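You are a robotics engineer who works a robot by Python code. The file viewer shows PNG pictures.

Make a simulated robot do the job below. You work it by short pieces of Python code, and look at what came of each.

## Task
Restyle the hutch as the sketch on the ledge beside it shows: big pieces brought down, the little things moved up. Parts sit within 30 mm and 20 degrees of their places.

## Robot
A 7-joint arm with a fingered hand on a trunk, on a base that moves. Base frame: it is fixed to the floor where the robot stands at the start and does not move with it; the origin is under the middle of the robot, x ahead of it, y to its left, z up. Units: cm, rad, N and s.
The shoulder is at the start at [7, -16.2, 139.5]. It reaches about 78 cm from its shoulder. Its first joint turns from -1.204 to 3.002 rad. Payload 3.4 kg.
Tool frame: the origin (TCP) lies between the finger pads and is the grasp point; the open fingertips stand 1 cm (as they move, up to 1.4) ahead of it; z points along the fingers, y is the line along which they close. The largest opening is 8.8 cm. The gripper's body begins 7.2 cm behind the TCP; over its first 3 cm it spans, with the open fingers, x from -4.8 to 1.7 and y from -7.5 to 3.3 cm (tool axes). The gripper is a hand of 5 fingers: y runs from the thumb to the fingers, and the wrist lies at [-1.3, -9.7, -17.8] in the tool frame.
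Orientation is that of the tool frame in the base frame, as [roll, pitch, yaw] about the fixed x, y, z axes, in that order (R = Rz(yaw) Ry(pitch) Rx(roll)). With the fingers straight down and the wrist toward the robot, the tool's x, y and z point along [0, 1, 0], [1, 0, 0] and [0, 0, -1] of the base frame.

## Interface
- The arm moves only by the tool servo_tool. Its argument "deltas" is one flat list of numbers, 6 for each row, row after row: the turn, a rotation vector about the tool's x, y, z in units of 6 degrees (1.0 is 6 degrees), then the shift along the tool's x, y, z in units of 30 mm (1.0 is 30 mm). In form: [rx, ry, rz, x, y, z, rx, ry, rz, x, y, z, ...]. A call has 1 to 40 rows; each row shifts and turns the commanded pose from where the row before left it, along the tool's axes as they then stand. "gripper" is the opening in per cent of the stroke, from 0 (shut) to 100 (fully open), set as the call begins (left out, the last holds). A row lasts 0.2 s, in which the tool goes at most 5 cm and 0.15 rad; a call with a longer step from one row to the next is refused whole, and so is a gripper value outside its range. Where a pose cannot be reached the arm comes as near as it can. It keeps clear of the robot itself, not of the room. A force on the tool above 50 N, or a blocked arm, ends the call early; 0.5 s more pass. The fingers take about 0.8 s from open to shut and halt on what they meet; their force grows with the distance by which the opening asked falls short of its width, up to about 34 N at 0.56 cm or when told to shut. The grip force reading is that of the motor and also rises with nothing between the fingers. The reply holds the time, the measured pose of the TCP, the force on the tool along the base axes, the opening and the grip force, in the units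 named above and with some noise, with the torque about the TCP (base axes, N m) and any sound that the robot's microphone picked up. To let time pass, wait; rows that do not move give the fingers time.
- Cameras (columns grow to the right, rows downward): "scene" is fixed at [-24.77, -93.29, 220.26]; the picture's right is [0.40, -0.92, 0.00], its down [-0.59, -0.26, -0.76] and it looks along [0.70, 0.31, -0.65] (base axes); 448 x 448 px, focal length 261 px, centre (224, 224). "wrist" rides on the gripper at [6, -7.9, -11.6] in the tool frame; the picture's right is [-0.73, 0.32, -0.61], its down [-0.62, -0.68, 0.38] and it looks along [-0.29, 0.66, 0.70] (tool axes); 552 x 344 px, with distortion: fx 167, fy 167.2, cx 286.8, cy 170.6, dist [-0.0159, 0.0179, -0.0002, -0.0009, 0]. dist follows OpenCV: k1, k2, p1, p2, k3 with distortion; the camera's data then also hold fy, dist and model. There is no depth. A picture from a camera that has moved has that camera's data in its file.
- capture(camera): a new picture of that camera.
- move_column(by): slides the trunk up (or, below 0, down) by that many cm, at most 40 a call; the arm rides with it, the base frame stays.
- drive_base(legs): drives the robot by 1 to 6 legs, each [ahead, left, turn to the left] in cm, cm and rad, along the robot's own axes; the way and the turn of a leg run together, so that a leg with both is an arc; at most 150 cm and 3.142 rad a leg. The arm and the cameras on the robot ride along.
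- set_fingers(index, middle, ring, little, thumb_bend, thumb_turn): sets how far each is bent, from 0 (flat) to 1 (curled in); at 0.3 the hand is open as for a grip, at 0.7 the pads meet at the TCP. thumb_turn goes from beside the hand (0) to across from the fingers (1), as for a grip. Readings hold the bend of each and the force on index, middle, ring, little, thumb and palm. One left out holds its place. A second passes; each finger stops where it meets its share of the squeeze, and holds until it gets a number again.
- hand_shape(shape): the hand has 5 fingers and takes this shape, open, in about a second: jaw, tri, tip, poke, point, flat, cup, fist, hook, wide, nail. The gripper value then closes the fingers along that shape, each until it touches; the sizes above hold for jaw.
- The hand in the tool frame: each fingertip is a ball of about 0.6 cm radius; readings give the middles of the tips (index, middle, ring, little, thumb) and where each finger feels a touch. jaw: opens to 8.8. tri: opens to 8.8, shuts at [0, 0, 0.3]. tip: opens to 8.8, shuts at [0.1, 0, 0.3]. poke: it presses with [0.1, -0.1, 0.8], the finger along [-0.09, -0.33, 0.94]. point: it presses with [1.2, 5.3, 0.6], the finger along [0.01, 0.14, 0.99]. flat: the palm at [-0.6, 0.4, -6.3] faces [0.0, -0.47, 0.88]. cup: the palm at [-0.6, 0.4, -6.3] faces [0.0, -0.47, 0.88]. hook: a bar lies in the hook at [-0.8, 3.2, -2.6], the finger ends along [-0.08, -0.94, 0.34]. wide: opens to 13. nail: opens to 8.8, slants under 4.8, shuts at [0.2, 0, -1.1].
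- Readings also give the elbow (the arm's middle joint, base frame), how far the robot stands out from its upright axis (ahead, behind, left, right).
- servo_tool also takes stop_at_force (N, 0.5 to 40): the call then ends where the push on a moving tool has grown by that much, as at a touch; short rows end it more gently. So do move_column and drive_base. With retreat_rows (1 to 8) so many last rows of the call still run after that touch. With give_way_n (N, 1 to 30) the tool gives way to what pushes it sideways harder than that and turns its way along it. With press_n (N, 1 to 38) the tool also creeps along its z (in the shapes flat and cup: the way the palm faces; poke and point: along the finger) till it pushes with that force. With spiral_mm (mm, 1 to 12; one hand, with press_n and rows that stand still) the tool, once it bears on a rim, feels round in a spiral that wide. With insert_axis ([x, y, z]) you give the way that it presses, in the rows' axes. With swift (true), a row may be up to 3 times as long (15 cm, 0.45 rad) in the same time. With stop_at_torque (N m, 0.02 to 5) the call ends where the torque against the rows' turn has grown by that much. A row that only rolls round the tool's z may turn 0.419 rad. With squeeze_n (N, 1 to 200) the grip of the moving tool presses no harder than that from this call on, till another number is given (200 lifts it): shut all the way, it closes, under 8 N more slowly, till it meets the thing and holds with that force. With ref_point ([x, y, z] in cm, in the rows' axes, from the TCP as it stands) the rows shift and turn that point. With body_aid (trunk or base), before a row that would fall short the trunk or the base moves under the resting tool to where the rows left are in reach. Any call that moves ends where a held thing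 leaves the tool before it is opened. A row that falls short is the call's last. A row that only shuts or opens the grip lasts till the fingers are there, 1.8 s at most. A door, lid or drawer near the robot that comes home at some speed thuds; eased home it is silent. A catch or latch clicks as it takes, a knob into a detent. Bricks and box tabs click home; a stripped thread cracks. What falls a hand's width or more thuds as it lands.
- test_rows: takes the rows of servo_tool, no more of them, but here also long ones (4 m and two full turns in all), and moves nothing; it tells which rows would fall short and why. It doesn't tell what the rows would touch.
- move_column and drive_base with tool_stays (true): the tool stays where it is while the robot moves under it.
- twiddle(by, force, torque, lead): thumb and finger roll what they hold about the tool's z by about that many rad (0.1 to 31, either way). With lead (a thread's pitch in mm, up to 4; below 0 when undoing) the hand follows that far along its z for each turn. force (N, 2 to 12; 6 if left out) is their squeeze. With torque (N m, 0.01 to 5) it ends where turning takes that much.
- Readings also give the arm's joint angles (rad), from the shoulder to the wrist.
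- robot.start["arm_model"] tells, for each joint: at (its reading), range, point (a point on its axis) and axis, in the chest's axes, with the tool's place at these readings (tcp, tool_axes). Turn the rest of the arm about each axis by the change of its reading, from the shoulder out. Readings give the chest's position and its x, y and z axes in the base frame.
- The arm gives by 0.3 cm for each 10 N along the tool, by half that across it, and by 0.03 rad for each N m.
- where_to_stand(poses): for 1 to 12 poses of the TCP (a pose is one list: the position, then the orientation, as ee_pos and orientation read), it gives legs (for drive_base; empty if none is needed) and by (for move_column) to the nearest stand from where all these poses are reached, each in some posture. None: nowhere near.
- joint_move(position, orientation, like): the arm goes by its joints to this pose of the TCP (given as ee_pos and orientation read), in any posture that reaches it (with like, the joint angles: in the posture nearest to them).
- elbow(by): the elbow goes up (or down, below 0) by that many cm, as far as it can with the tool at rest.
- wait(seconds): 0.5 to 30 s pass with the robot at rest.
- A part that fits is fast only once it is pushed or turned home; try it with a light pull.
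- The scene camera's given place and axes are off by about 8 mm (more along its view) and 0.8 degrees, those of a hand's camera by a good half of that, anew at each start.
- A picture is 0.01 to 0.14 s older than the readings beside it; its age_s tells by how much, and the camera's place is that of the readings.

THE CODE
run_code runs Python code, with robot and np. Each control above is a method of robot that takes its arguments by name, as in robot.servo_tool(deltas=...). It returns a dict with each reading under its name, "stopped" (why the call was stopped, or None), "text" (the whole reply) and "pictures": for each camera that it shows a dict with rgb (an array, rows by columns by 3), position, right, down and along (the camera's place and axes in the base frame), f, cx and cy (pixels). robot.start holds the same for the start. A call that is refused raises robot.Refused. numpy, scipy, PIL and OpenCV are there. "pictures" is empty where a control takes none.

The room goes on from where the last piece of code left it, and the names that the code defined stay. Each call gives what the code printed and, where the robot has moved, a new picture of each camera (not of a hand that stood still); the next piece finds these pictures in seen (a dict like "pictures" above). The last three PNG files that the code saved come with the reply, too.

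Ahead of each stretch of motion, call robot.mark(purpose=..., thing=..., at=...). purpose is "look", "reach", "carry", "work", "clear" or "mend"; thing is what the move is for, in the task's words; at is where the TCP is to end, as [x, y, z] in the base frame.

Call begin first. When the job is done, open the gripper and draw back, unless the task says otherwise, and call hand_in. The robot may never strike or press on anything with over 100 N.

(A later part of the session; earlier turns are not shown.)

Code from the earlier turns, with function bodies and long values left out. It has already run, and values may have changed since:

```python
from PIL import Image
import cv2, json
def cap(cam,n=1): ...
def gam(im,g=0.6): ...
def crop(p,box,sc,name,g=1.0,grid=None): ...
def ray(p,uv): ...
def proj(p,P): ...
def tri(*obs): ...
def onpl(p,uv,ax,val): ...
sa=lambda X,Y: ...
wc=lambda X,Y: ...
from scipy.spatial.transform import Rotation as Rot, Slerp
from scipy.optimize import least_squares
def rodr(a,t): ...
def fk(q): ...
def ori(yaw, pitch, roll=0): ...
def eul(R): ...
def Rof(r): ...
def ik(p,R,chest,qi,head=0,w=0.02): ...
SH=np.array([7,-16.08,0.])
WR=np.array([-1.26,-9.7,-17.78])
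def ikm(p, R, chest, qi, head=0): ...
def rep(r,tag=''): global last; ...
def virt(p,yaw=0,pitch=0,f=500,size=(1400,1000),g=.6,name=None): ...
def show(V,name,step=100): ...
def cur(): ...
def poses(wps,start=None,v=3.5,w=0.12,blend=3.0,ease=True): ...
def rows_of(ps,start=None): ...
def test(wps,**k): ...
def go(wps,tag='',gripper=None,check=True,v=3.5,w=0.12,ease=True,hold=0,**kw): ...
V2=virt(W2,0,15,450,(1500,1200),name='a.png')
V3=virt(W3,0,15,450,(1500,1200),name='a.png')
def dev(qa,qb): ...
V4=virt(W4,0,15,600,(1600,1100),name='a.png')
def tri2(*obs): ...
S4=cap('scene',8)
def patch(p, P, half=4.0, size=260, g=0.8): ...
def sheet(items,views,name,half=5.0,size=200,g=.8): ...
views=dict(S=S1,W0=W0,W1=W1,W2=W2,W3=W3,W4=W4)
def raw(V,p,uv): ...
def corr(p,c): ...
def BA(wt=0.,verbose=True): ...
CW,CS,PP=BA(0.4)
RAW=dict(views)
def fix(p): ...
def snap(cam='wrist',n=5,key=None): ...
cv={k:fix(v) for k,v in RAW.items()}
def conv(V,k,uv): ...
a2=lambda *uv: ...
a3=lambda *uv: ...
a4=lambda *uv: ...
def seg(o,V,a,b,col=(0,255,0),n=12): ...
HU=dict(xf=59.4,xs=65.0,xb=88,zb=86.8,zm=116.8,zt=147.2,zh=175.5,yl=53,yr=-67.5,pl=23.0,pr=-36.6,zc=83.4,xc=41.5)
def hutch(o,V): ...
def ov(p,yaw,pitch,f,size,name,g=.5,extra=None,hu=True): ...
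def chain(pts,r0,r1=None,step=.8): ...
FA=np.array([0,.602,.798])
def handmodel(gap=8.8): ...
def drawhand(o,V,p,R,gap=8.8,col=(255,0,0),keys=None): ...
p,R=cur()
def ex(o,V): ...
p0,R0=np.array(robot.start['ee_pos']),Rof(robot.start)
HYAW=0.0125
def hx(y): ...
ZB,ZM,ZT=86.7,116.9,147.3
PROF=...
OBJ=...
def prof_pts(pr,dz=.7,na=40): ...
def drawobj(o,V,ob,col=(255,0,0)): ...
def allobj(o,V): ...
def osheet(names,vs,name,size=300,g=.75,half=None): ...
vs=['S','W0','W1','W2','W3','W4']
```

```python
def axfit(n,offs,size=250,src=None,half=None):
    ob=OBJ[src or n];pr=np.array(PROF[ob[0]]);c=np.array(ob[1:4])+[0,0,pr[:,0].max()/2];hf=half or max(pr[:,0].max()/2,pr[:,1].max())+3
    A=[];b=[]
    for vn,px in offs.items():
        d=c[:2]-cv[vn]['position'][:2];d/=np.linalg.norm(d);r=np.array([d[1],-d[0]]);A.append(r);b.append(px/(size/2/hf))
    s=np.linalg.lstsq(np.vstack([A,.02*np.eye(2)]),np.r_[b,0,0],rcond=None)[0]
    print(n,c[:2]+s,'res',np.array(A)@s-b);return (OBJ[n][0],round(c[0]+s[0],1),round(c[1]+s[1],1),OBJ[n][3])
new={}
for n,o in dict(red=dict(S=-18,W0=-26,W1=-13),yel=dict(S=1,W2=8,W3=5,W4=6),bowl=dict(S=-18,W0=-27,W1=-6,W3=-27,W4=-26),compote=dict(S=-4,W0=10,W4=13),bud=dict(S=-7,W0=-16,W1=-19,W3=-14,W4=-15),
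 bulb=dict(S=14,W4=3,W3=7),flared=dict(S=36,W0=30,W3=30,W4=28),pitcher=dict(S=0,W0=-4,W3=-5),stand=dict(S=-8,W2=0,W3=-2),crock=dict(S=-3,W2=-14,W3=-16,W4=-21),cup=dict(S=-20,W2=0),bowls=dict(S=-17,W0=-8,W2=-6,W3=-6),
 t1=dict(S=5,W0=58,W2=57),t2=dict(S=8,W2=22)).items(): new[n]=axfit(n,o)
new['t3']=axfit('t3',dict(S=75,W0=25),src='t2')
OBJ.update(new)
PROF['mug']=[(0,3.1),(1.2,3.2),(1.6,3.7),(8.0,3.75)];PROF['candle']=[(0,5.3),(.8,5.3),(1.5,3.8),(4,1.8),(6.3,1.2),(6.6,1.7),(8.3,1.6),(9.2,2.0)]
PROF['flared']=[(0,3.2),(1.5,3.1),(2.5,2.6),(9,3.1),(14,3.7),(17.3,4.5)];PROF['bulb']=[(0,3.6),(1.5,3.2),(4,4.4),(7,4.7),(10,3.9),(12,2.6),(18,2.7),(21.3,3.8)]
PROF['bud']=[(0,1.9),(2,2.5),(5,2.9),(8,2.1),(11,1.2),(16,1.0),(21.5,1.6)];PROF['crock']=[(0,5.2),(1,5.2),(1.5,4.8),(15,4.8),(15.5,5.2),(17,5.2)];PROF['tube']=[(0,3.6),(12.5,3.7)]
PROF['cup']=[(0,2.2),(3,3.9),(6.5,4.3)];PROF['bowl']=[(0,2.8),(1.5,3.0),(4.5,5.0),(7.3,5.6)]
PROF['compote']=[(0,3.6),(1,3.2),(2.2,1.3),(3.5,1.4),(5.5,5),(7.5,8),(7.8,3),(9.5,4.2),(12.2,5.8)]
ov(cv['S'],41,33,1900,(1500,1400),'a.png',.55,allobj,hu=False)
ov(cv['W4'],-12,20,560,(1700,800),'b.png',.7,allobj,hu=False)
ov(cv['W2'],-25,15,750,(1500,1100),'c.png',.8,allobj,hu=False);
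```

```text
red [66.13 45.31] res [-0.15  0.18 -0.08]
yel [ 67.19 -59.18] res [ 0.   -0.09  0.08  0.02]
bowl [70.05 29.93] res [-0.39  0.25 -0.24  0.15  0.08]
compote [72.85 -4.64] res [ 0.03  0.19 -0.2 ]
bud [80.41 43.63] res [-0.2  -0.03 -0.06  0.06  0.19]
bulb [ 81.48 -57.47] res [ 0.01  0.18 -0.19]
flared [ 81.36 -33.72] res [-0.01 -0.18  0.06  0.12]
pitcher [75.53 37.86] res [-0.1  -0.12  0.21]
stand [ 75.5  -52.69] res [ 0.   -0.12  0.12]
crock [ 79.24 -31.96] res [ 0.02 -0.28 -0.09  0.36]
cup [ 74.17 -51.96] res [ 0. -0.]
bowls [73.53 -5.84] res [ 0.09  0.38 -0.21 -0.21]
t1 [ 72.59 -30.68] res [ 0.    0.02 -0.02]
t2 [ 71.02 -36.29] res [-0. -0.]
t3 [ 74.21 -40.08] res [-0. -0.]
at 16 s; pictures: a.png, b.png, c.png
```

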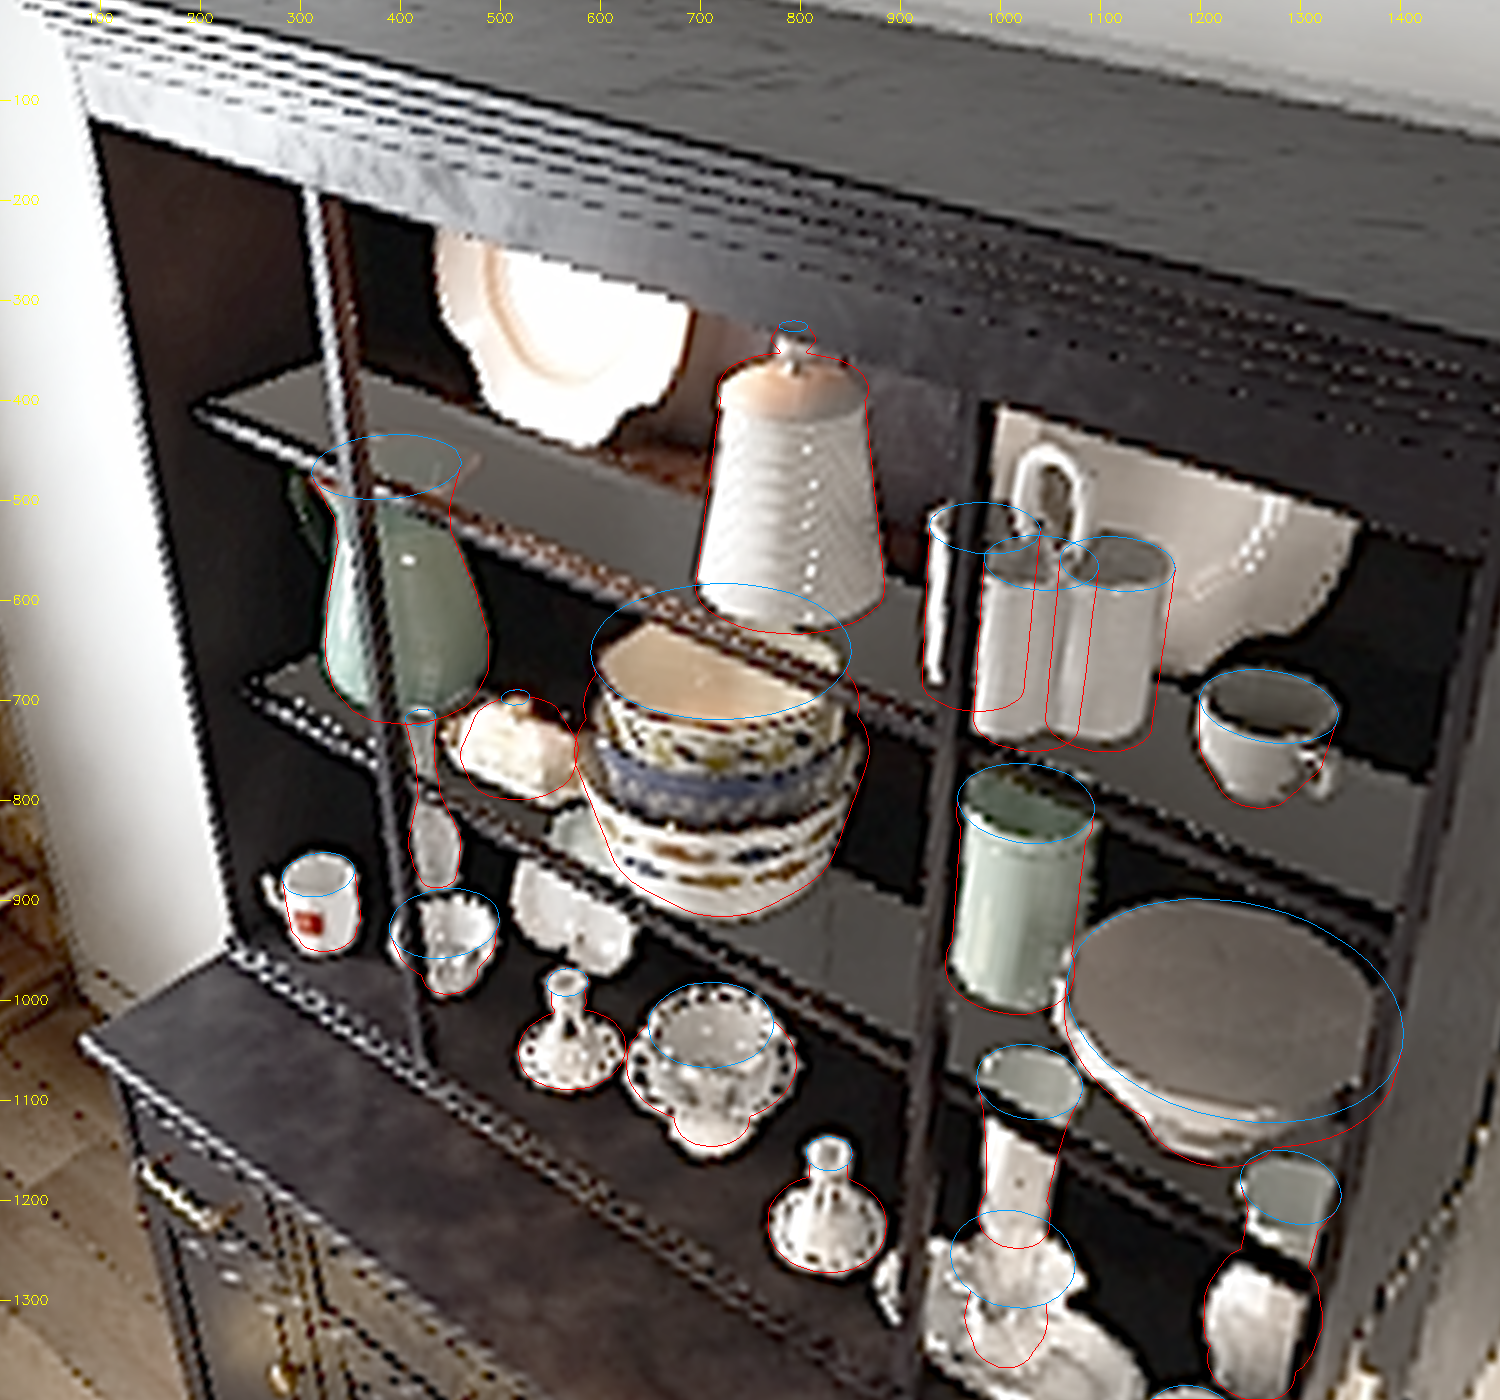

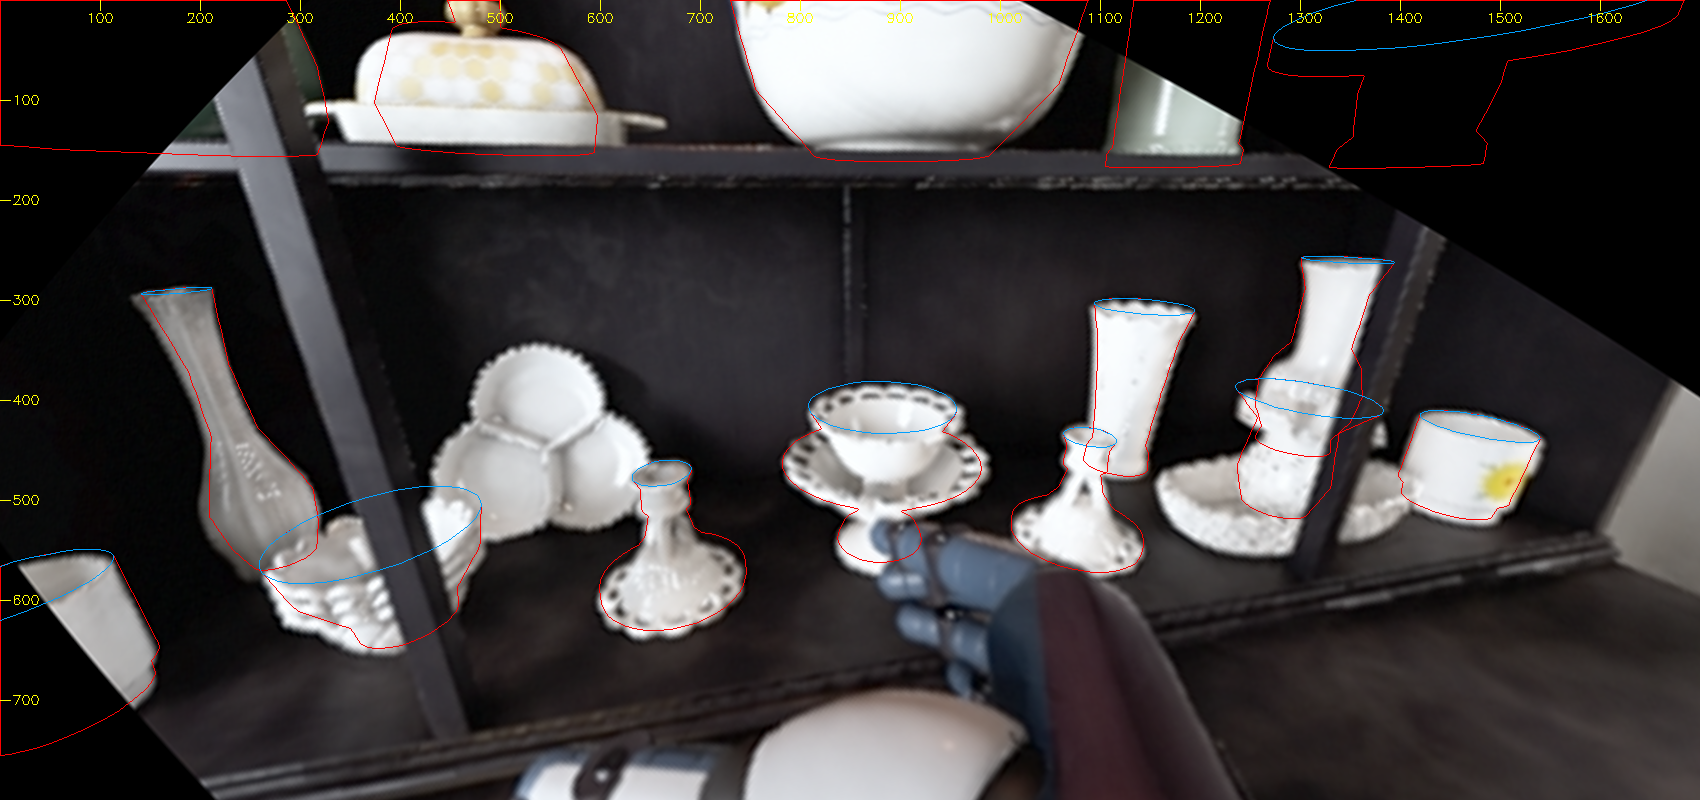

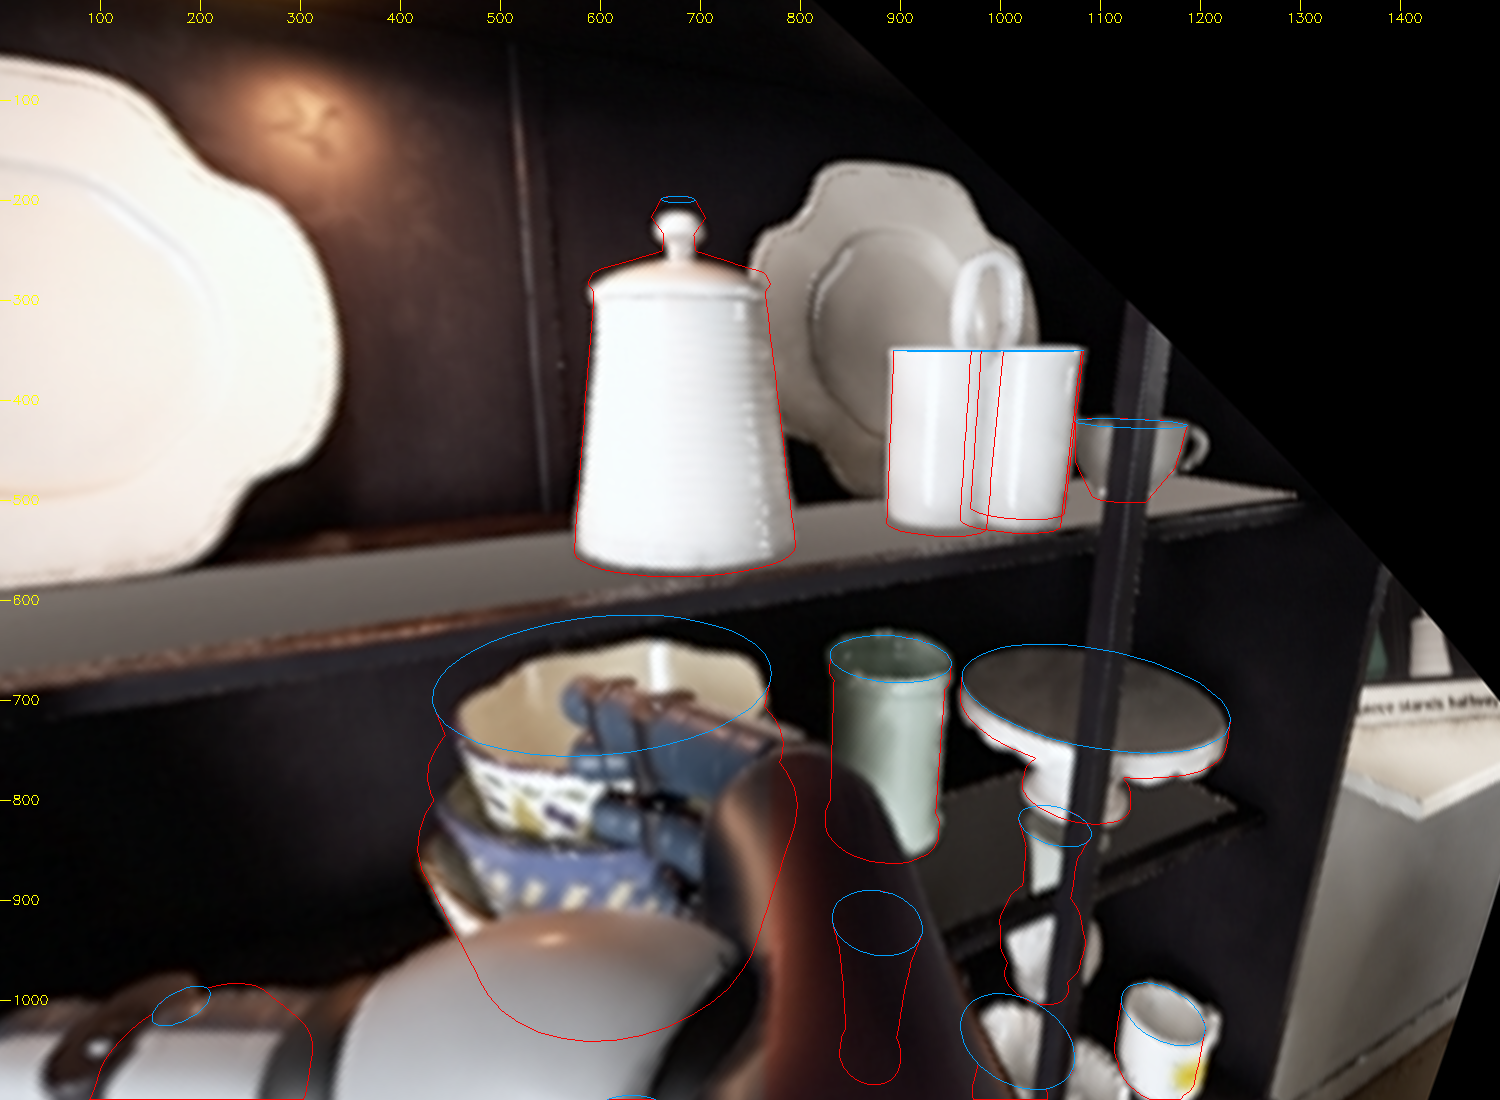

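```python
ZB,ZM,ZT=86.4,117.2,147.6
for k,ob in OBJ.items(): OBJ[k]=ob[:3]+({86.7:ZB,116.9:ZM,147.3:ZT}[ob[3]],)
PROF['jar']=[(0,7.2),(15.2,5.1),(15.5,5.4),(16,5.1),(17.4,1),(18.3,.9),(19.2,1.5),(20.2,1)]
PROF['bowls']=[(0,6),(4,10),(12.5,12.5),(12.6,10),(17,11.5),(17.1,9.5),(21.5,10.5)]
PROF['relish']=[(0,4),(14,4)];PROF['dishend']=[(0,3.5),(4.3,5.5)]
BOX=dict(postL=(59.4,61.7,22.1,23.9,80,176),postR=(59.4,61.7,-37.4,-35.5,80,176),sideL=(59.2,92,51.8,54,80,190),sideR=(59.2,92,-67.6,-65.2,80,190),back=(87.5,95,-70,55,0,200),
 floor=(58.5,92,-68,54,70,ZB),counter=(41,92,-70,55,0,83.6),mid=(64.8,92,-66,52,ZM-1.9,ZM),top=(64.8,92,-66,52,ZT-1.9,ZT),head=(59.2,62,-68,54,174.4,190),ceil=(59.2,92,-68,54,175.5,190),crown=(53,92,-73,59,182,190),
 platL=(81.3,88,7,40,ZT,175),platR=(81.3,88,-52,-20,ZT,175),relish=(79,88,15,32,ZB,ZB+15),dish=(63,75,-53,-29,ZB,ZB+4.5),phandle=(74,77,44,51.5,ZM+8,ZM+23),chandle=(72,75,-38.5,-32,ZT+12,ZT+20),butter=(68.5,77,10.5,27.5,ZM,ZM+3))
def sd_box(P,b):
    Q=P.copy();Q[:,0]-=hx(Q[:,1]);lo=np.array(b[0::2]);hi=np.array(b[1::2]);d=np.maximum(lo-Q,Q-hi)
    return np.linalg.norm(np.maximum(d,0),axis=1)+np.minimum(d.max(1),0)
def sd_rev(P,ob):
    pr=np.array(PROF[ob[0]],float);r=np.hypot(P[:,0]-ob[1],P[:,1]-ob[2]);z=P[:,2]-ob[3]
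    poly=np.vstack([[pr[0,0],0],pr,[pr[-1,0],0]]);Q=np.stack([z,r],1);a=poly[:-1];e=poly[1:]-a
    t=np.clip(((Q[:,None]-a)*e).sum(-1)/(e*e).sum(-1),0,1);d=np.linalg.norm(Q[:,None]-a-t[...,None]*e,axis=-1).min(1)
    ins=(z>pr[0,0])&(z<pr[-1,0])&(r<np.interp(z,pr[:,0],pr[:,1]));return np.where(ins,-d,d)
_hm=handmodel
def handmodel(gap=8.8):
    S=_hm(gap);h=gap/2+.6;t=(h-.6)/4.4
    S['thumb']=np.vstack([chain([(0,-1.4,-7.2),(0,-1.6-1.4*t,-4.2)],1.6,1.25),chain([(0,-1.6-1.4*t,-4.2),(0,-1.1-3.2*t,-1.6),(0,-h,.1)],.95,.65)])
    S['cam']=np.vstack([chain([(6.6,-8.6,-12.6),(6.4,-7,-11.8)],1.8),chain([(6.4,-8.6,-12.6),(1,-7,-13.5)],.8)]);return S
def clear(ps,gap=8.8,held=None,skip=(),thr=2.0,quiet=False,sub=2):
    H=handmodel(gap)
    if held is not None: H['HELD']=np.c_[held,np.zeros(len(held))]
    S=np.vstack(list(H.values()));lab=np.concatenate([[k]*len(v) for k,v in H.items()]);res={}
    pp=[]
    for i,(p,R) in enumerate(ps):
        if i and sub>1: pp.append((i-.5,(p+ps[i-1][0])/2,Rot.from_matrix(np.array([R,ps[i-1][1]])).mean().as_matrix()))
        pp.append((i,np.array(p,float),R))
    for i,p,R in pp:
        P=p+S[:,:3]@R.T
        for n in list(BOX)+['o:'+k for k in OBJ]:
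            if n in skip or n[2:] in skip: continue
            if n.startswith('o:'):
                ob=OBJ[n[2:]]
                if np.linalg.norm(p-ob[1:4])>50: continue
                d=sd_rev(P,ob)-S[:,3]
            else: d=sd_box(P,BOX[n])-S[:,3]
            for part in ((lab=='HELD'),(lab!='HELD')):
                if not part.any(): continue
                j=np.argmin(np.where(part,d,99));key=(n,lab[j]=='HELD')
                if d[j]<res.get(key,(99,))[0]: res[key]=(round(float(d[j]),1),n,str(lab[j]),i)
    out=sorted(v for v in res.values() if v[0]<thr)
    if not quiet: print('clear(%d rows):'%len(ps),out)
    return out
def heldpts(ob,p,R):
    P=prof_pts(PROF[ob[0]],1.5,20).reshape(-1,3)+np.array(ob[1:4]);return (P-p)@R
def plan(wps,start=None,v=3.5,w=.12,**k):
    ps=poses(wps,start=start,v=v,w=w);clear(ps,**k);return ps
Rg=ori(32,20);g=np.array([70.5,12.1,ZB+7.3])+Rg[:,2]*.2
pre=g-9*np.array([np.cos(np.radians(15)),np.sin(np.radians(15)),-.25])
print(g,pre)
ps=plan([(pre,Rg),(g,Rg,2)]);test([(pre,Rg),(g,Rg,2)]);
```

```text
[70.66 12.2  93.63] [61.97  9.87 95.88]
clear(13 rows): [(1.6, 'o:c1', 'thumb', 12)]
13 rows: every row is in reach
fingertips at the last pose, as now bent (base frame): [[73.6, 8.0, 94.1], [73.4, 7.7, 92.8], [72.7, 7.3, 91.6], [71.0, 6.5, 90.9], [68.2, 16.3, 93.7]]
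at 16 s; pictures: scene, wrist
```

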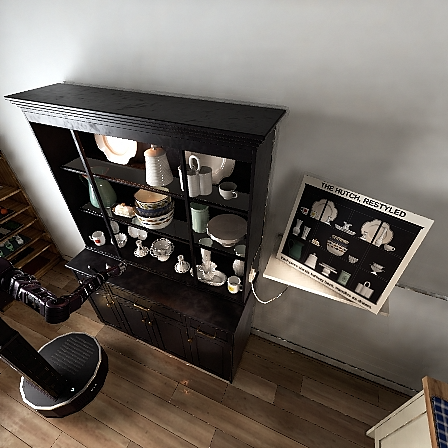

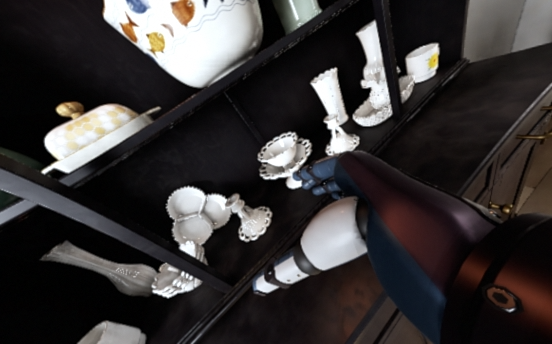

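```python
robot.mark(purpose='reach',thing='left candlestick',at=g.tolist())
r=go([(pre,Rg),(g,Rg,1.8)],gripper=80)
cv['W5']=snap(key='W5')
def look(key,yaw=0,pitch=25,f=520,size=(1300,950),name='a.png',g=.7,names=None,hand=False,hu=False):
    p,R=cur()
    def ex(o,V):
        for k in (names if names is not None else OBJ): drawobj(o,V,OBJ[k])
        uv=proj(V,p)[0];cv2.drawMarker(o,(int(uv[0]),int(uv[1])),(0,255,0),cv2.MARKER_CROSS,14,1)
        if hand: drawhand(o,V,p,R,last['finger_gap'],(255,0,255),['fing','thumb'])
    return ov(cv[key],yaw,pitch,f,size,name,g,ex,hu=hu)
V5=look('W5',hand=True)
print(last['fingertips'],last['bend'])
```

```text
t 19.9 pos [70.81, 11.81, 93.74] F [-0.2, -0.4, -1.0] M [0.02, -0.01, -0.02] gap 6.97 ff [0.0, 0.0, 0.0, 0.0, 0.0, 0.0] q [1.237, 0.85, -1.696, 1.211, 2.852, 0.499, 0.171] elb [28.42, 4.71, 109.97] base [0.15, 42.79, -0.003] chz 117.45  
  off by [ 0.15 -0.39  0.11] 0.3
[[0.56, 4.14, 0.29], [-0.96, 4.1, 0.28], [-2.2, 4.09, -0.04], [-3.65, 4.25, -1.35], [0.07, -4.12, 0.21]] [0.38, 0.38, 0.38, 0.38, 0.39, 0.98]
at 20 s; pictures: scene, wrist, a.png
```

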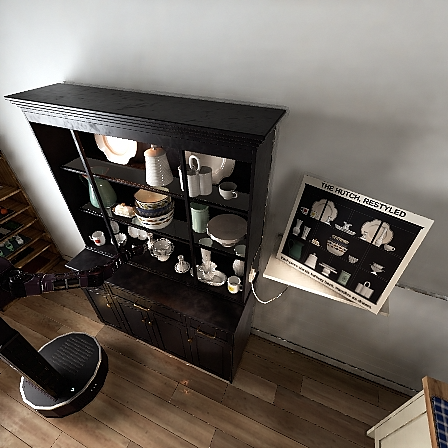

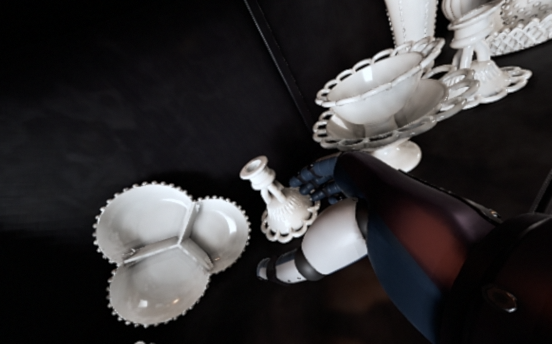

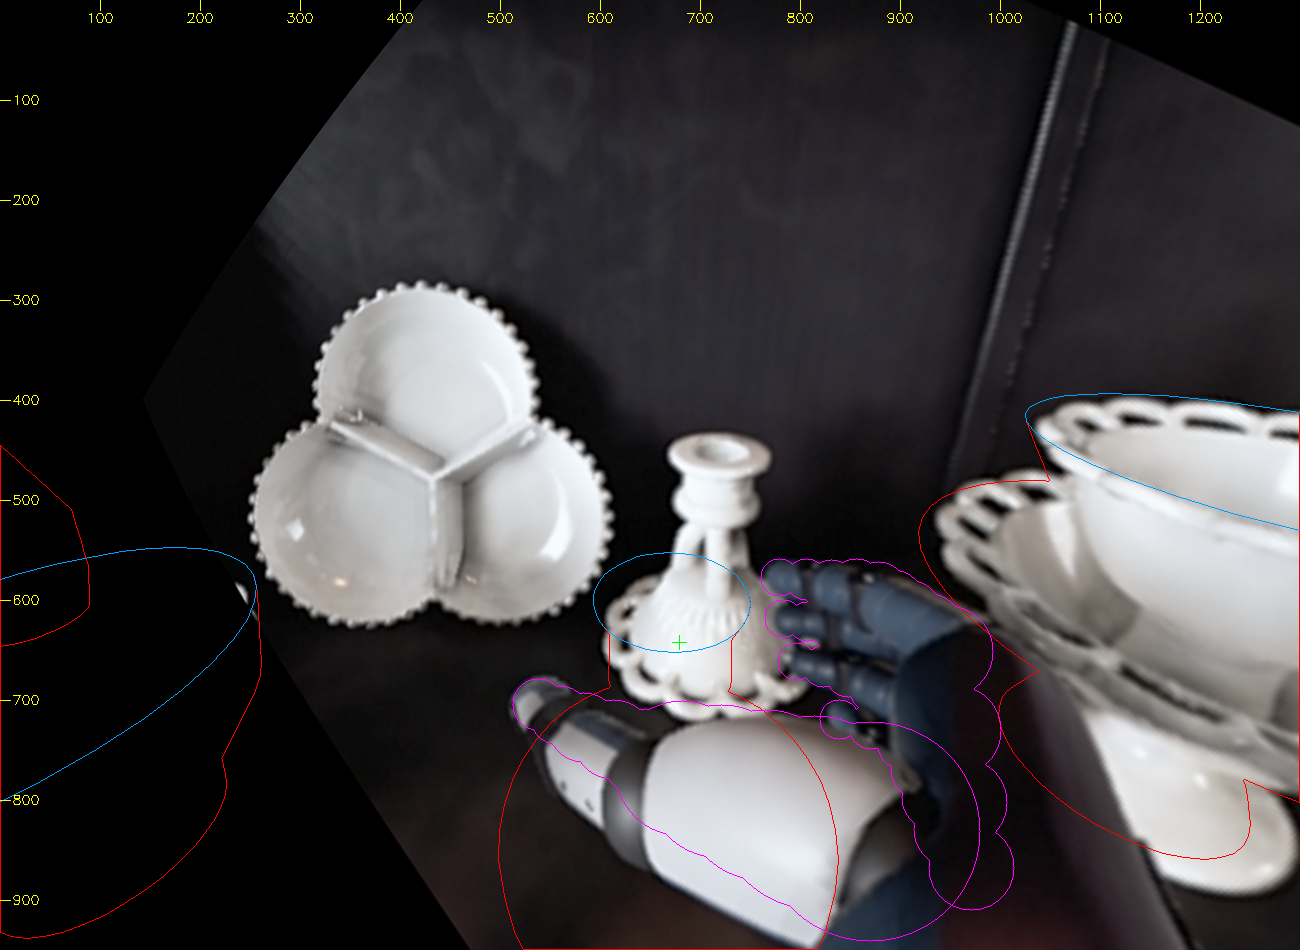

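```python
print(last['text'])
cv['S5']=snap('scene',8,'S5')
a=virt(cv['S'],47,41,2600,(800,700),.5);b=virt(cv['S5'],47,41,2600,(800,700),.5)
oa=a['rgb'].copy();ob_=b['rgb'].copy();allobj(oa,a);allobj(ob_,b);p,R=cur();drawhand(ob_,b,p,R,7,(255,0,255))
Image.fromarray(np.hstack([oa,ob_])).save('a.png')
print(cv['W5']['position'])
print('top',onpl(V5,(719,455),2,ZB+9.2),'base',onpl(V5,(706,715),2,ZB+.3),onpl(V5,(604,650),2,ZB+.3))
print('relish centre',tri((V5,(440,477)),a4(616,640)),'top',tri((V5,(425,283)),a4(615,537)))
look('W5',-35,25,520,(1300,950),'b.png');
```

```text
clock: 19.9
ee_pos: [70.81, 11.81, 93.74]
orientation: [-3.134, -1.221, 0.546]
force: [-0.2, -0.4, -1.0]
moment: [0.02, -0.01, -0.02]
finger_gap: 6.97
gripper_force: 0.0
shape: jaw
bend: [0.38, 0.38, 0.38, 0.38, 0.39, 0.98]
finger forces: [0.0, 0.0, 0.0, 0.0, 0.0, 0.0]
fingertips: [[0.56, 4.14, 0.29], [-0.96, 4.1, 0.28], [-2.2, 4.09, -0.04], [-3.65, 4.25, -1.35], [0.07, -4.12, 0.21]]
joint angles: [1.237, 0.85, -1.696, 1.211, 2.852, 0.499, 0.171]
elbow: [28.42, 4.71, 109.97]
joints allow a turn about the tool's z of: [0.0, -1.047]
trunk travel left (down, up): [-66.1, 27.9]
robot x, y, heading: [0.15, 42.79, -0.003]
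stands out: [74.4, 26.1, 26.1, 44.1]
chest position: [0.21, 42.41, 117.45]
chest axes: [[1.0, -0.0058, -0.001], [0.0058, 1.0, 0.0021], [0.0009, -0.0021, 1.0]]
[ 59.67  12.64 104.07]
top [79.83  9.74 95.6 ] base [74.37 10.41 86.7 ] [77.91 14.75 86.7 ]
relish centre (array([85.14, 24.03, 92.17]), [0.09, 0.09]) top (array([ 86.92,  23.81, 101.78]), [0.07, 0.07])
at 20 s; pictures: a.png, b.png
```

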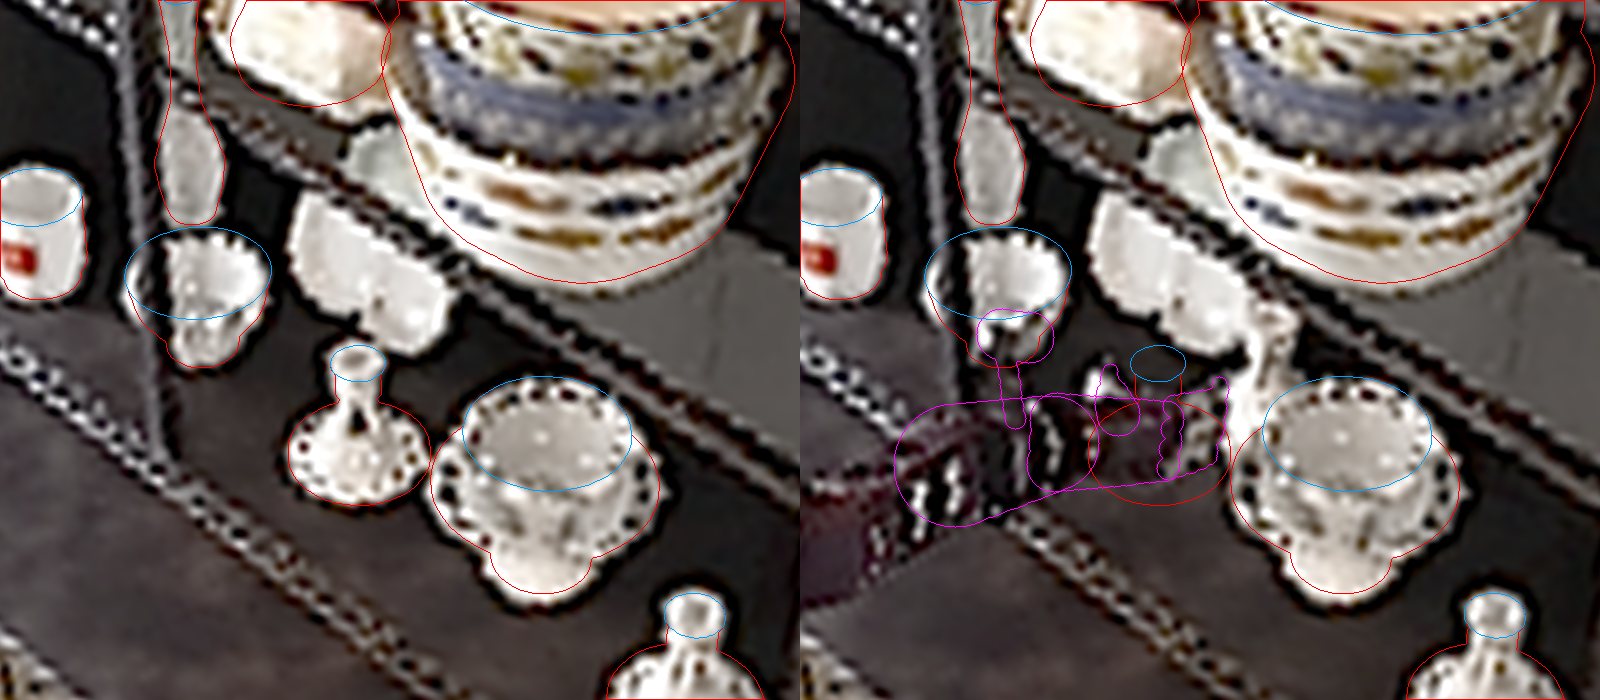

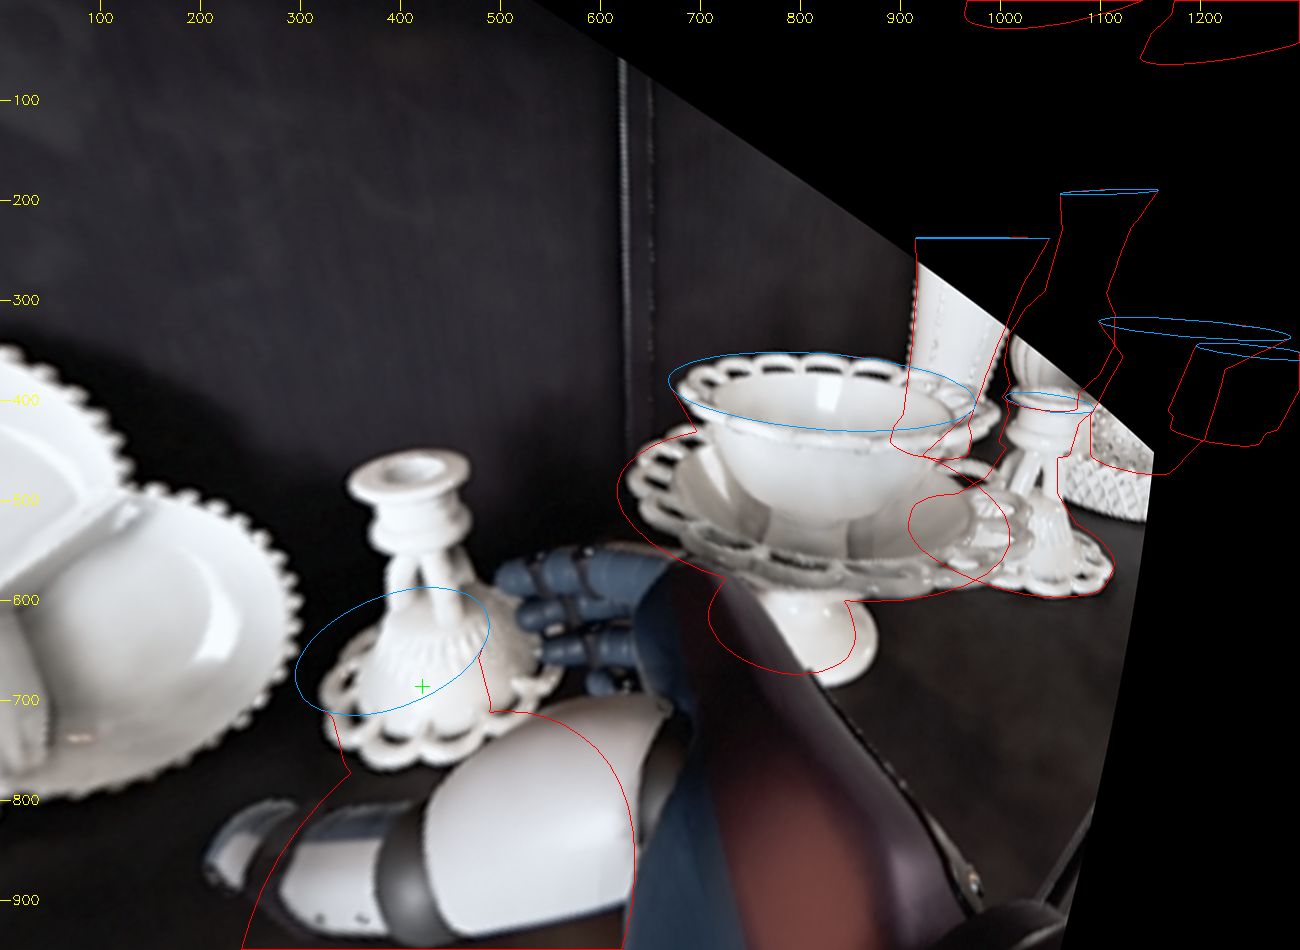

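```python
OBJ['c1']=('candle',79.8,9.8,ZB)
t=robot.test_rows(deltas=[0,0,0,0,0,.1]);print({k:v for k,v in t.items() if k!='pictures'})
def swivel(pts,sh):
    a=pts[5]-sh;a/=np.linalg.norm(a);e=pts[3]-sh;e-=a*(e@a);dn=np.array([0,0,-1.]);dn-=a*(dn@a);dn/=np.linalg.norm(dn);ri=np.cross(dn,a)
    return np.degrees(np.arctan2(e@ri,e@dn))   # 0 elbow down, +90 elbow to the right
def iks(p,R,chest,qi,sw):
    p=np.array(p,float)-chest
    def f(q):
        a,B,pts=fk(q);return np.r_[a-p,30*Rot.from_matrix(B.T@R).as_rotvec(),.1*(swivel(pts,SH)-sw),.001*(q-qi)]
    s=least_squares(f,qi,max_nfev=40);return s.x,np.linalg.norm(s.fun[:6]),fk(s.x)[2]+chest
ch=np.array(last['chest position']);qc=np.array(last['joint angles']);p,R=cur()
print('swivel',swivel(fk(qc)[2],SH))
for rng_ in (range(80,-30,-15),range(95,170,15)):
  q=qc
  for sw in rng_:
    q,e,pts=iks(p,R,ch,q,sw);print(sw,q,round(e,2),pts[3])
print('last move, least joint motion:')
q=np.array([0.876,1.841,-1.379,2.279,2.693,0.557,0.25])
for pp,RR in poses([(pre,Rg),(g,Rg,1.8)],start=(np.array([43.95,6.15,103.89]),ori(35,20))):
    q,e,pts=ik(pp,RR,ch,q,w=.3);print(pp,q,round(e,2),round(swivel(pts-ch,SH)))
```

```text
{'stopped': None, 'text': 'every row is in reach\nfingertips at the last pose, as now bent (base frame): [[73.5, 8.9, 94.0], [73.1, 8.6, 92.7], [72.5, 8.2, 91.5], [71.1, 7.3, 90.7], [68.9, 15.8, 93.6]]', 'every row is in reach': '', 'fingertips at the last pose, as now bent (base frame)': [[73.5, 8.9, 94.0], [73.1, 8.6, 92.7], [72.5, 8.2, 91.5], [71.1, 7.3, 90.7], [68.9, 15.8, 93.6]]}
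swivel 102.22758877376592
80 [ 0.93  0.83 -1.13  1.21  3.    0.45 -0.34] 0.0 [ 26.25   5.35 104.83]
65 [ 0.77  0.75 -0.8   1.21  3.14  0.43 -0.72] 0.0 [ 25.39   6.79 101.66]
50 [ 0.66  0.64 -0.51  1.21  3.27  0.44 -1.1 ] 0.0 [24.96  8.99 98.85]
35 [ 0.6   0.51 -0.25  1.21  3.39  0.47 -1.45] 0.0 [24.97 11.79 96.6 ]
20 [ 0.58  0.38 -0.02  1.21  3.46  0.52 -1.78] 0.0 [25.43 15.01 95.06]
5 [ 0.6   0.24  0.2   1.21  3.51  0.57 -2.07] 0.0 [26.31 18.41 94.34]
-10 [ 0.64  0.11  0.42  1.21  3.52  0.63 -2.33] 0.0 [27.54 21.78 94.48]
-25 [ 0.71 -0.01  0.64  1.21  3.5   0.69 -2.57] 0.0 [29.05 24.89 95.49]
95 [ 1.13  0.86 -1.51  1.21  2.89  0.48  0.02] 0.0 [ 27.47   4.76 108.16]
110 [ 1.34  0.84 -1.89  1.21  2.82  0.52  0.34] 0.0 [ 28.96   5.06 111.41]
125 [ 1.51  0.78 -2.24  1.21  2.78  0.58  0.63] 0.0 [ 30.64   6.24 114.37]
140 [ 1.64  0.68 -2.54  1.21  2.77  0.64  0.89] 0.0 [ 32.37   8.2  116.83]
155 [ 1.71  0.56 -2.81  1.21  2.78  0.69  1.13] 0.0 [ 34.05  10.83 118.62]
last move, least joint motion:
[ 44.87   6.34 103.48] [ 0.87  1.81 -1.38  2.26  2.7   0.57  0.24] 0.0 114
[ 47.26   6.83 102.42] [ 0.86  1.72 -1.35  2.2   2.77  0.6   0.17] 0.0 111
[ 50.32   7.47 101.06] [ 0.87  1.6  -1.33  2.12  2.83  0.63  0.08] 0.0 107
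[53.39  8.1  99.69] [ 1.15  1.48 -1.6   2.02  2.84  0.65  0.07] 0.07 105
[56.46  8.73 98.33] [ 1.24  1.37 -1.7   1.91  2.84  0.66  0.1 ] 0.01 105
[59.5   9.36 96.98] [ 1.23  1.26 -1.7   1.78  2.84  0.66  0.11] 0.0 105
[62.07  9.93 95.95] [ 1.23  1.17 -1.7   1.67  2.84  0.65  0.13] 0.0 104
[63.95 10.4  95.37] [ 1.24  1.1  -1.72  1.59  2.84  0.63  0.15] 0.0 104
[65.59 10.84 94.94] [ 1.25  1.04 -1.73  1.51  2.84  0.61  0.17] 0.0 104
[67.24 11.28 94.52] [ 1.26  0.99 -1.74  1.42  2.84  0.58  0.18] 0.0 104
[68.89 11.72 94.09] [ 1.25  0.93 -1.73  1.33  2.84  0.55  0.19] 0.0 104
[70.17 12.07 93.76] [ 1.25  0.88 -1.73  1.26  2.84  0.52  0.2 ] 0.0 104
[70.66 12.2  93.63] [ 1.25  0.86 -1.72  1.22  2.84  0.51  0.21] 0.0 103
at 20 s; pictures: scene, wrist
```

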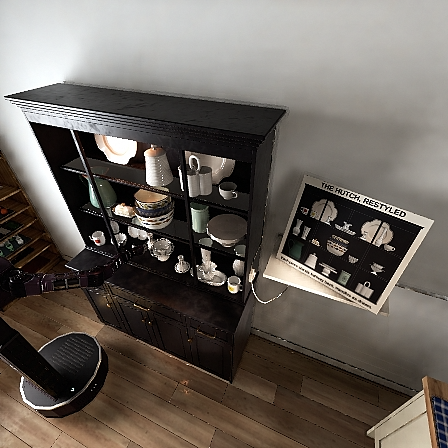

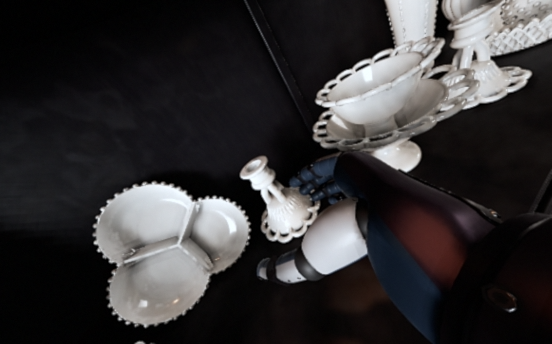

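```python
def jpath(qa,qb,ch,n=20): return [(lambda a:(a[0]+ch,a[1]))(fk(qa+(qb-qa)*s)) for s in np.linspace(0,1,n+1)]
Pb=np.array([47,4,102.]);Rb=ori(35,20)
qa=qc
for pp,RR in poses([((60,9,96.5),Rg),(Pb,Rb)]): qa,e,pts=ik(pp,RR,ch,qa,w=.3)
print('after back-out',qa,e)
plan([((60,9,96.5),Rg),(Pb,Rb)],gap=7);test([((60,9,96.5),Rg),(Pb,Rb)])
for sw in (35,50,65,75):
    qb,e,pts=iks((48,5,103),ori(32,20),ch,np.array([-.3,.8,0,2.1,.3,-.6,2.]),sw)
    d,tr=dev(qa,qb);print(sw,qb,round(e,2),'dev',round(d,1),tr.min(0),tr.max(0));clear(jpath(qa,qb,ch),thr=7,sub=1)
```

```text
after back-out [ 1.32  1.75 -1.76  2.11  2.75  0.45  0.14] 0.00022023978005031167
clear(10 rows): []
10 rows: every row is in reach
fingertips at the last pose, as now bent (base frame): [[49.7, 1.0, 102.3], [49.3, 0.8, 101.0], [48.7, 0.3, 99.8], [47.4, -0.7, 99.0], [44.7, 7.7, 101.9]]
35 [-0.11  0.62  0.56  2.16  0.7  -0.96  1.42] 0.0 dev 27.9 [ 47.   4. 102.] [ 51.2   31.42 111.97]
clear(21 rows): [(3.4, 'postL', 'fing', 15)]
50 [-0.26  0.8   0.5   2.16  0.63 -0.81  1.67] 0.0 dev 24.7 [ 47.   4. 102.] [ 50.51  28.94 109.03]
clear(21 rows): [(4.1, 'postL', 'fing', 15)]
65 [-0.42  0.99  0.48  2.16  0.49 -0.67  1.98] 0.0 dev 21.4 [ 47.   4. 102.] [ 49.71  26.16 106.98]
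clear(21 rows): [(5.2, 'postL', 'fing', 15)]
75 [-0.55  1.12  0.49  2.16  0.36 -0.61  2.23] 0.0 dev 19.3 [ 47.   4. 102.] [ 49.11  24.25 106.07]
clear(21 rows): [(6.1, 'postL', 'fing', 14)]
at 20 s; pictures: scene, wrist
```

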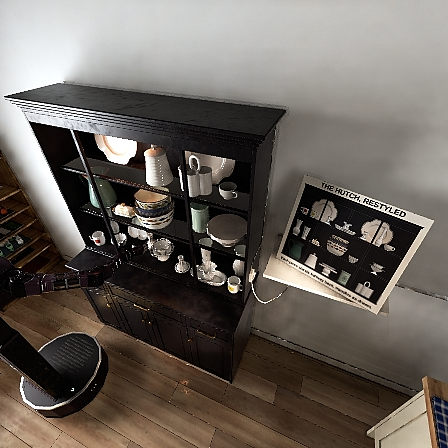

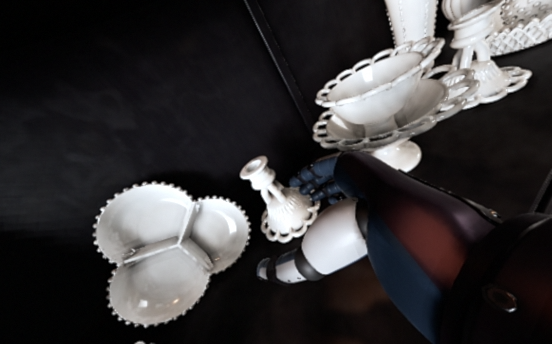

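```python
ch0=np.array(last['chest position'])
for back,Pb in [(20,None),(10,(52,8,99)),(0,(55,8,100)),(0,(53,12,100))]:
    ch=ch0-[back,0,0];qa=qc
    if Pb is not None:
        for pp,RR in poses([(Pb,Rg)],start=(p-[back,0,0],R)): qa,e,pts=ik(pp,RR,ch,qa,w=.3)
    print(back,Pb,qa)
    for Pt in [(50,6,102),(54,6,101)]:
      for sw in (45,60,75):
        qb,e,pts=iks(Pt,ori(32,20),ch,np.array([-.3,.8,0,2.1,.3,-.6,2.]),sw)
        d,tr=dev(qa,qb);print('  ',Pt,sw,qb,round(e,2),'dev',round(d,1),tr.min(0),tr.max(0),clear(jpath(qa,qb,ch,10),thr=7,sub=1,quiet=True)[:2])
```

```text
20 None [ 1.24  0.85 -1.7   1.21  2.85  0.5   0.17]
   (50, 6, 102) 45 [ 0.71  0.74 -0.32  1.28  0.53 -0.58  1.63] 0.0 dev 13.7 [50.    6.   93.76] [ 51.63  22.43 103.48] [(4.4, 'postL', 'fing', 4), (6.7, 'counter', 'fing', 0)]
   (50, 6, 102) 60 [ 0.81  0.86 -0.61  1.28  0.48 -0.5   1.91] 0.0 dev 10.8 [49.74  6.   93.76] [ 51.33  20.15 102.  ] [(6.3, 'postL', 'fing', 4), (6.7, 'counter', 'fing', 0)]
   (50, 6, 102) 75 [ 0.97  0.97 -0.96  1.28  0.38 -0.43  2.26] 0.0 dev 8.7 [49.13  6.   93.76] [ 51.15  18.45 102.  ] [(6.7, 'counter', 'fing', 0)]
   (54, 6, 101) 45 [ 0.89  0.66 -0.46  0.99  0.62 -0.45  1.51] 0.0 dev 12.3 [50.95  6.   93.76] [ 54.44  19.36 104.7 ] [(5.4, 'postL', 'fing', 5), (6.7, 'counter', 'fing', 0)]
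   (54, 6, 101) 60 [ 0.97  0.75 -0.75  0.99  0.59 -0.37  1.79] 0.0 dev 9.8 [50.95  6.   93.76] [ 54.07  17.8  102.6 ] [(6.7, 'counter', 'fing', 0)]
   (54, 6, 101) 75 [ 1.1   0.82 -1.07  0.99  0.49 -0.3   2.14] 0.0 dev 8.1 [50.95  6.   93.76] [ 54.    16.73 101.  ] [(6.7, 'counter', 'fing', 0)]
10 (52, 8, 99) [ 1.66  1.18 -2.18  1.69  2.84  0.62  0.31]
   (50, 6, 102) 45 [ 0.28  0.8   0.03  1.77  0.5  -0.75  1.69] 0.0 dev 24.3 [49.66  6.   99.  ] [ 53.05  30.59 107.68] [(2.7, 'postL', 'fing', 3)]
   (50, 6, 102) 60 [ 0.3   0.99 -0.17  1.77  0.41 -0.65  1.99] 0.0 dev 19.7 [49.21  6.   99.  ] [ 52.65  26.68 104.82] [(3.2, 'postL', 'fing', 3)]
   (50, 6, 102) 75 [ 0.42  1.17 -0.46  1.77  0.27 -0.58  2.34] 0.0 dev 15.7 [48.36  6.   99.  ] [ 52.28  22.93 102.91] [(5.0, 'postL', 'fing', 4)]
   (54, 6, 101) 45 [ 0.43  0.78 -0.11  1.58  0.48 -0.67  1.68] 0.0 dev 22.3 [52.  6. 99.] [ 55.18  28.45 108.  ] [(0.2, 'postL', 'fing', 7)]
   (54, 6, 101) 60 [ 0.5   0.95 -0.36  1.58  0.4  -0.58  1.99] 0.0 dev 17.9 [51.92  6.   99.  ] [ 54.42  24.85 105.25] [(1.8, 'postL', 'fing', 6)]
   (54, 6, 101) 75 [ 0.66  1.09 -0.7   1.58  0.26 -0.52  2.35] 0.0 dev 14.1 [51.09  6.   99.  ] [ 54.    21.57 103.45] [(3.7, 'postL', 'fing', 5)]
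0 (55, 8, 100) [ 1.73  1.41 -2.22  1.98  2.84  0.7   0.17]
   (50, 6, 102) 45 [-0.14  0.74  0.41  2.12  0.58 -0.83  1.63] 0.0 dev 29.5 [ 50.   6. 100.] [ 56.32  34.97 110.93] [(-0.6, 'postL', 'fing', 2)]
   (50, 6, 102) 60 [-0.26  0.94  0.34  2.12  0.46 -0.71  1.93] 0.0 dev 25.1 [ 50.   6. 100.] [ 55.95  31.43 108.01] [(0.7, 'postL', 'fing', 3)]
   (50, 6, 102) 75 [-0.39  1.14  0.3   2.12  0.27 -0.62  2.3 ] 0.0 dev 21.0 [ 49.62   6.   100.  ] [ 55.53  27.75 105.84] [(1.2, 'postL', 'fing', 3)]
   (54, 6, 101) 45 [ 0.01  0.77  0.26  1.98  0.52 -0.78  1.66] 0.0 dev 27.3 [ 52.78   6.   100.  ] [ 56.61  33.22 110.24] [(-1.3, 'postL', 'fing', 8), (6.7, 'mid', 'fing', 3)]
   (54, 6, 101) 60 [-0.05  0.96  0.14  1.98  0.41 -0.68  1.97] 0.0 dev 22.8 [ 52.63   6.   100.  ] [ 56.19  29.54 107.54] [(-0.6, 'postL', 'fing', 3)]
   (54, 6, 101) 75 [-0.08  1.17 -0.01  1.98  0.23 -0.6   2.34] 0.0 dev 18.6 [ 51.91   6.   100.  ] [ 55.76  25.77 105.59] [(1.2, 'postL', 'fing', 4)]
0 (53, 12, 100) [ 1.87  1.36 -2.41  2.14  2.84  0.88  0.2 ]
   (50, 6, 102) 45 [-0.14  0.74  0.41  2.12  0.58 -0.83  1.63] 0.0 dev 29.9 [ 47.55   6.   100.  ] [ 54.26  38.35 112.97] [(1.5, 'postL', 'fing', 2)]
   (50, 6, 102) 60 [-0.26  0.94  0.34  2.12  0.46 -0.71  1.93] 0.0 dev 25.5 [ 47.91   6.   100.  ] [ 53.97  34.93 110.08] [(1.3, 'postL', 'fing', 2)]
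   (50, 6, 102) 75 [-0.39  1.14  0.3   2.12  0.27 -0.62  2.3 ] 0.0 dev 21.3 [ 47.62   6.   100.  ] [ 53.64  31.4  107.81] [(1.8, 'postL', 'fing', 2)]
   (54, 6, 101) 45 [ 0.01  0.77  0.26  1.98  0.52 -0.78  1.66] 0.0 dev 27.8 [ 50.13   6.   100.  ] [ 56.06  36.84 112.21] [(-0.9, 'postL', 'fing', 8), (6.9, 'mid', 'fing', 8)]
   (54, 6, 101) 60 [-0.05  0.96  0.14  1.98  0.41 -0.68  1.97] 0.0 dev 23.3 [ 50.32   6.   100.  ] [ 55.14  33.28 109.42] [(-0.0, 'postL', 'fing', 8)]
   (54, 6, 101) 75 [-0.08  1.17 -0.01  1.98  0.23 -0.6   2.34] 0.0 dev 19.0 [ 49.91   6.   100.  ] [ 54.29  29.65 107.41] [(2.0, 'postL', 'fing', 2)]
at 20 s; pictures: none, as the robot has not moved
```

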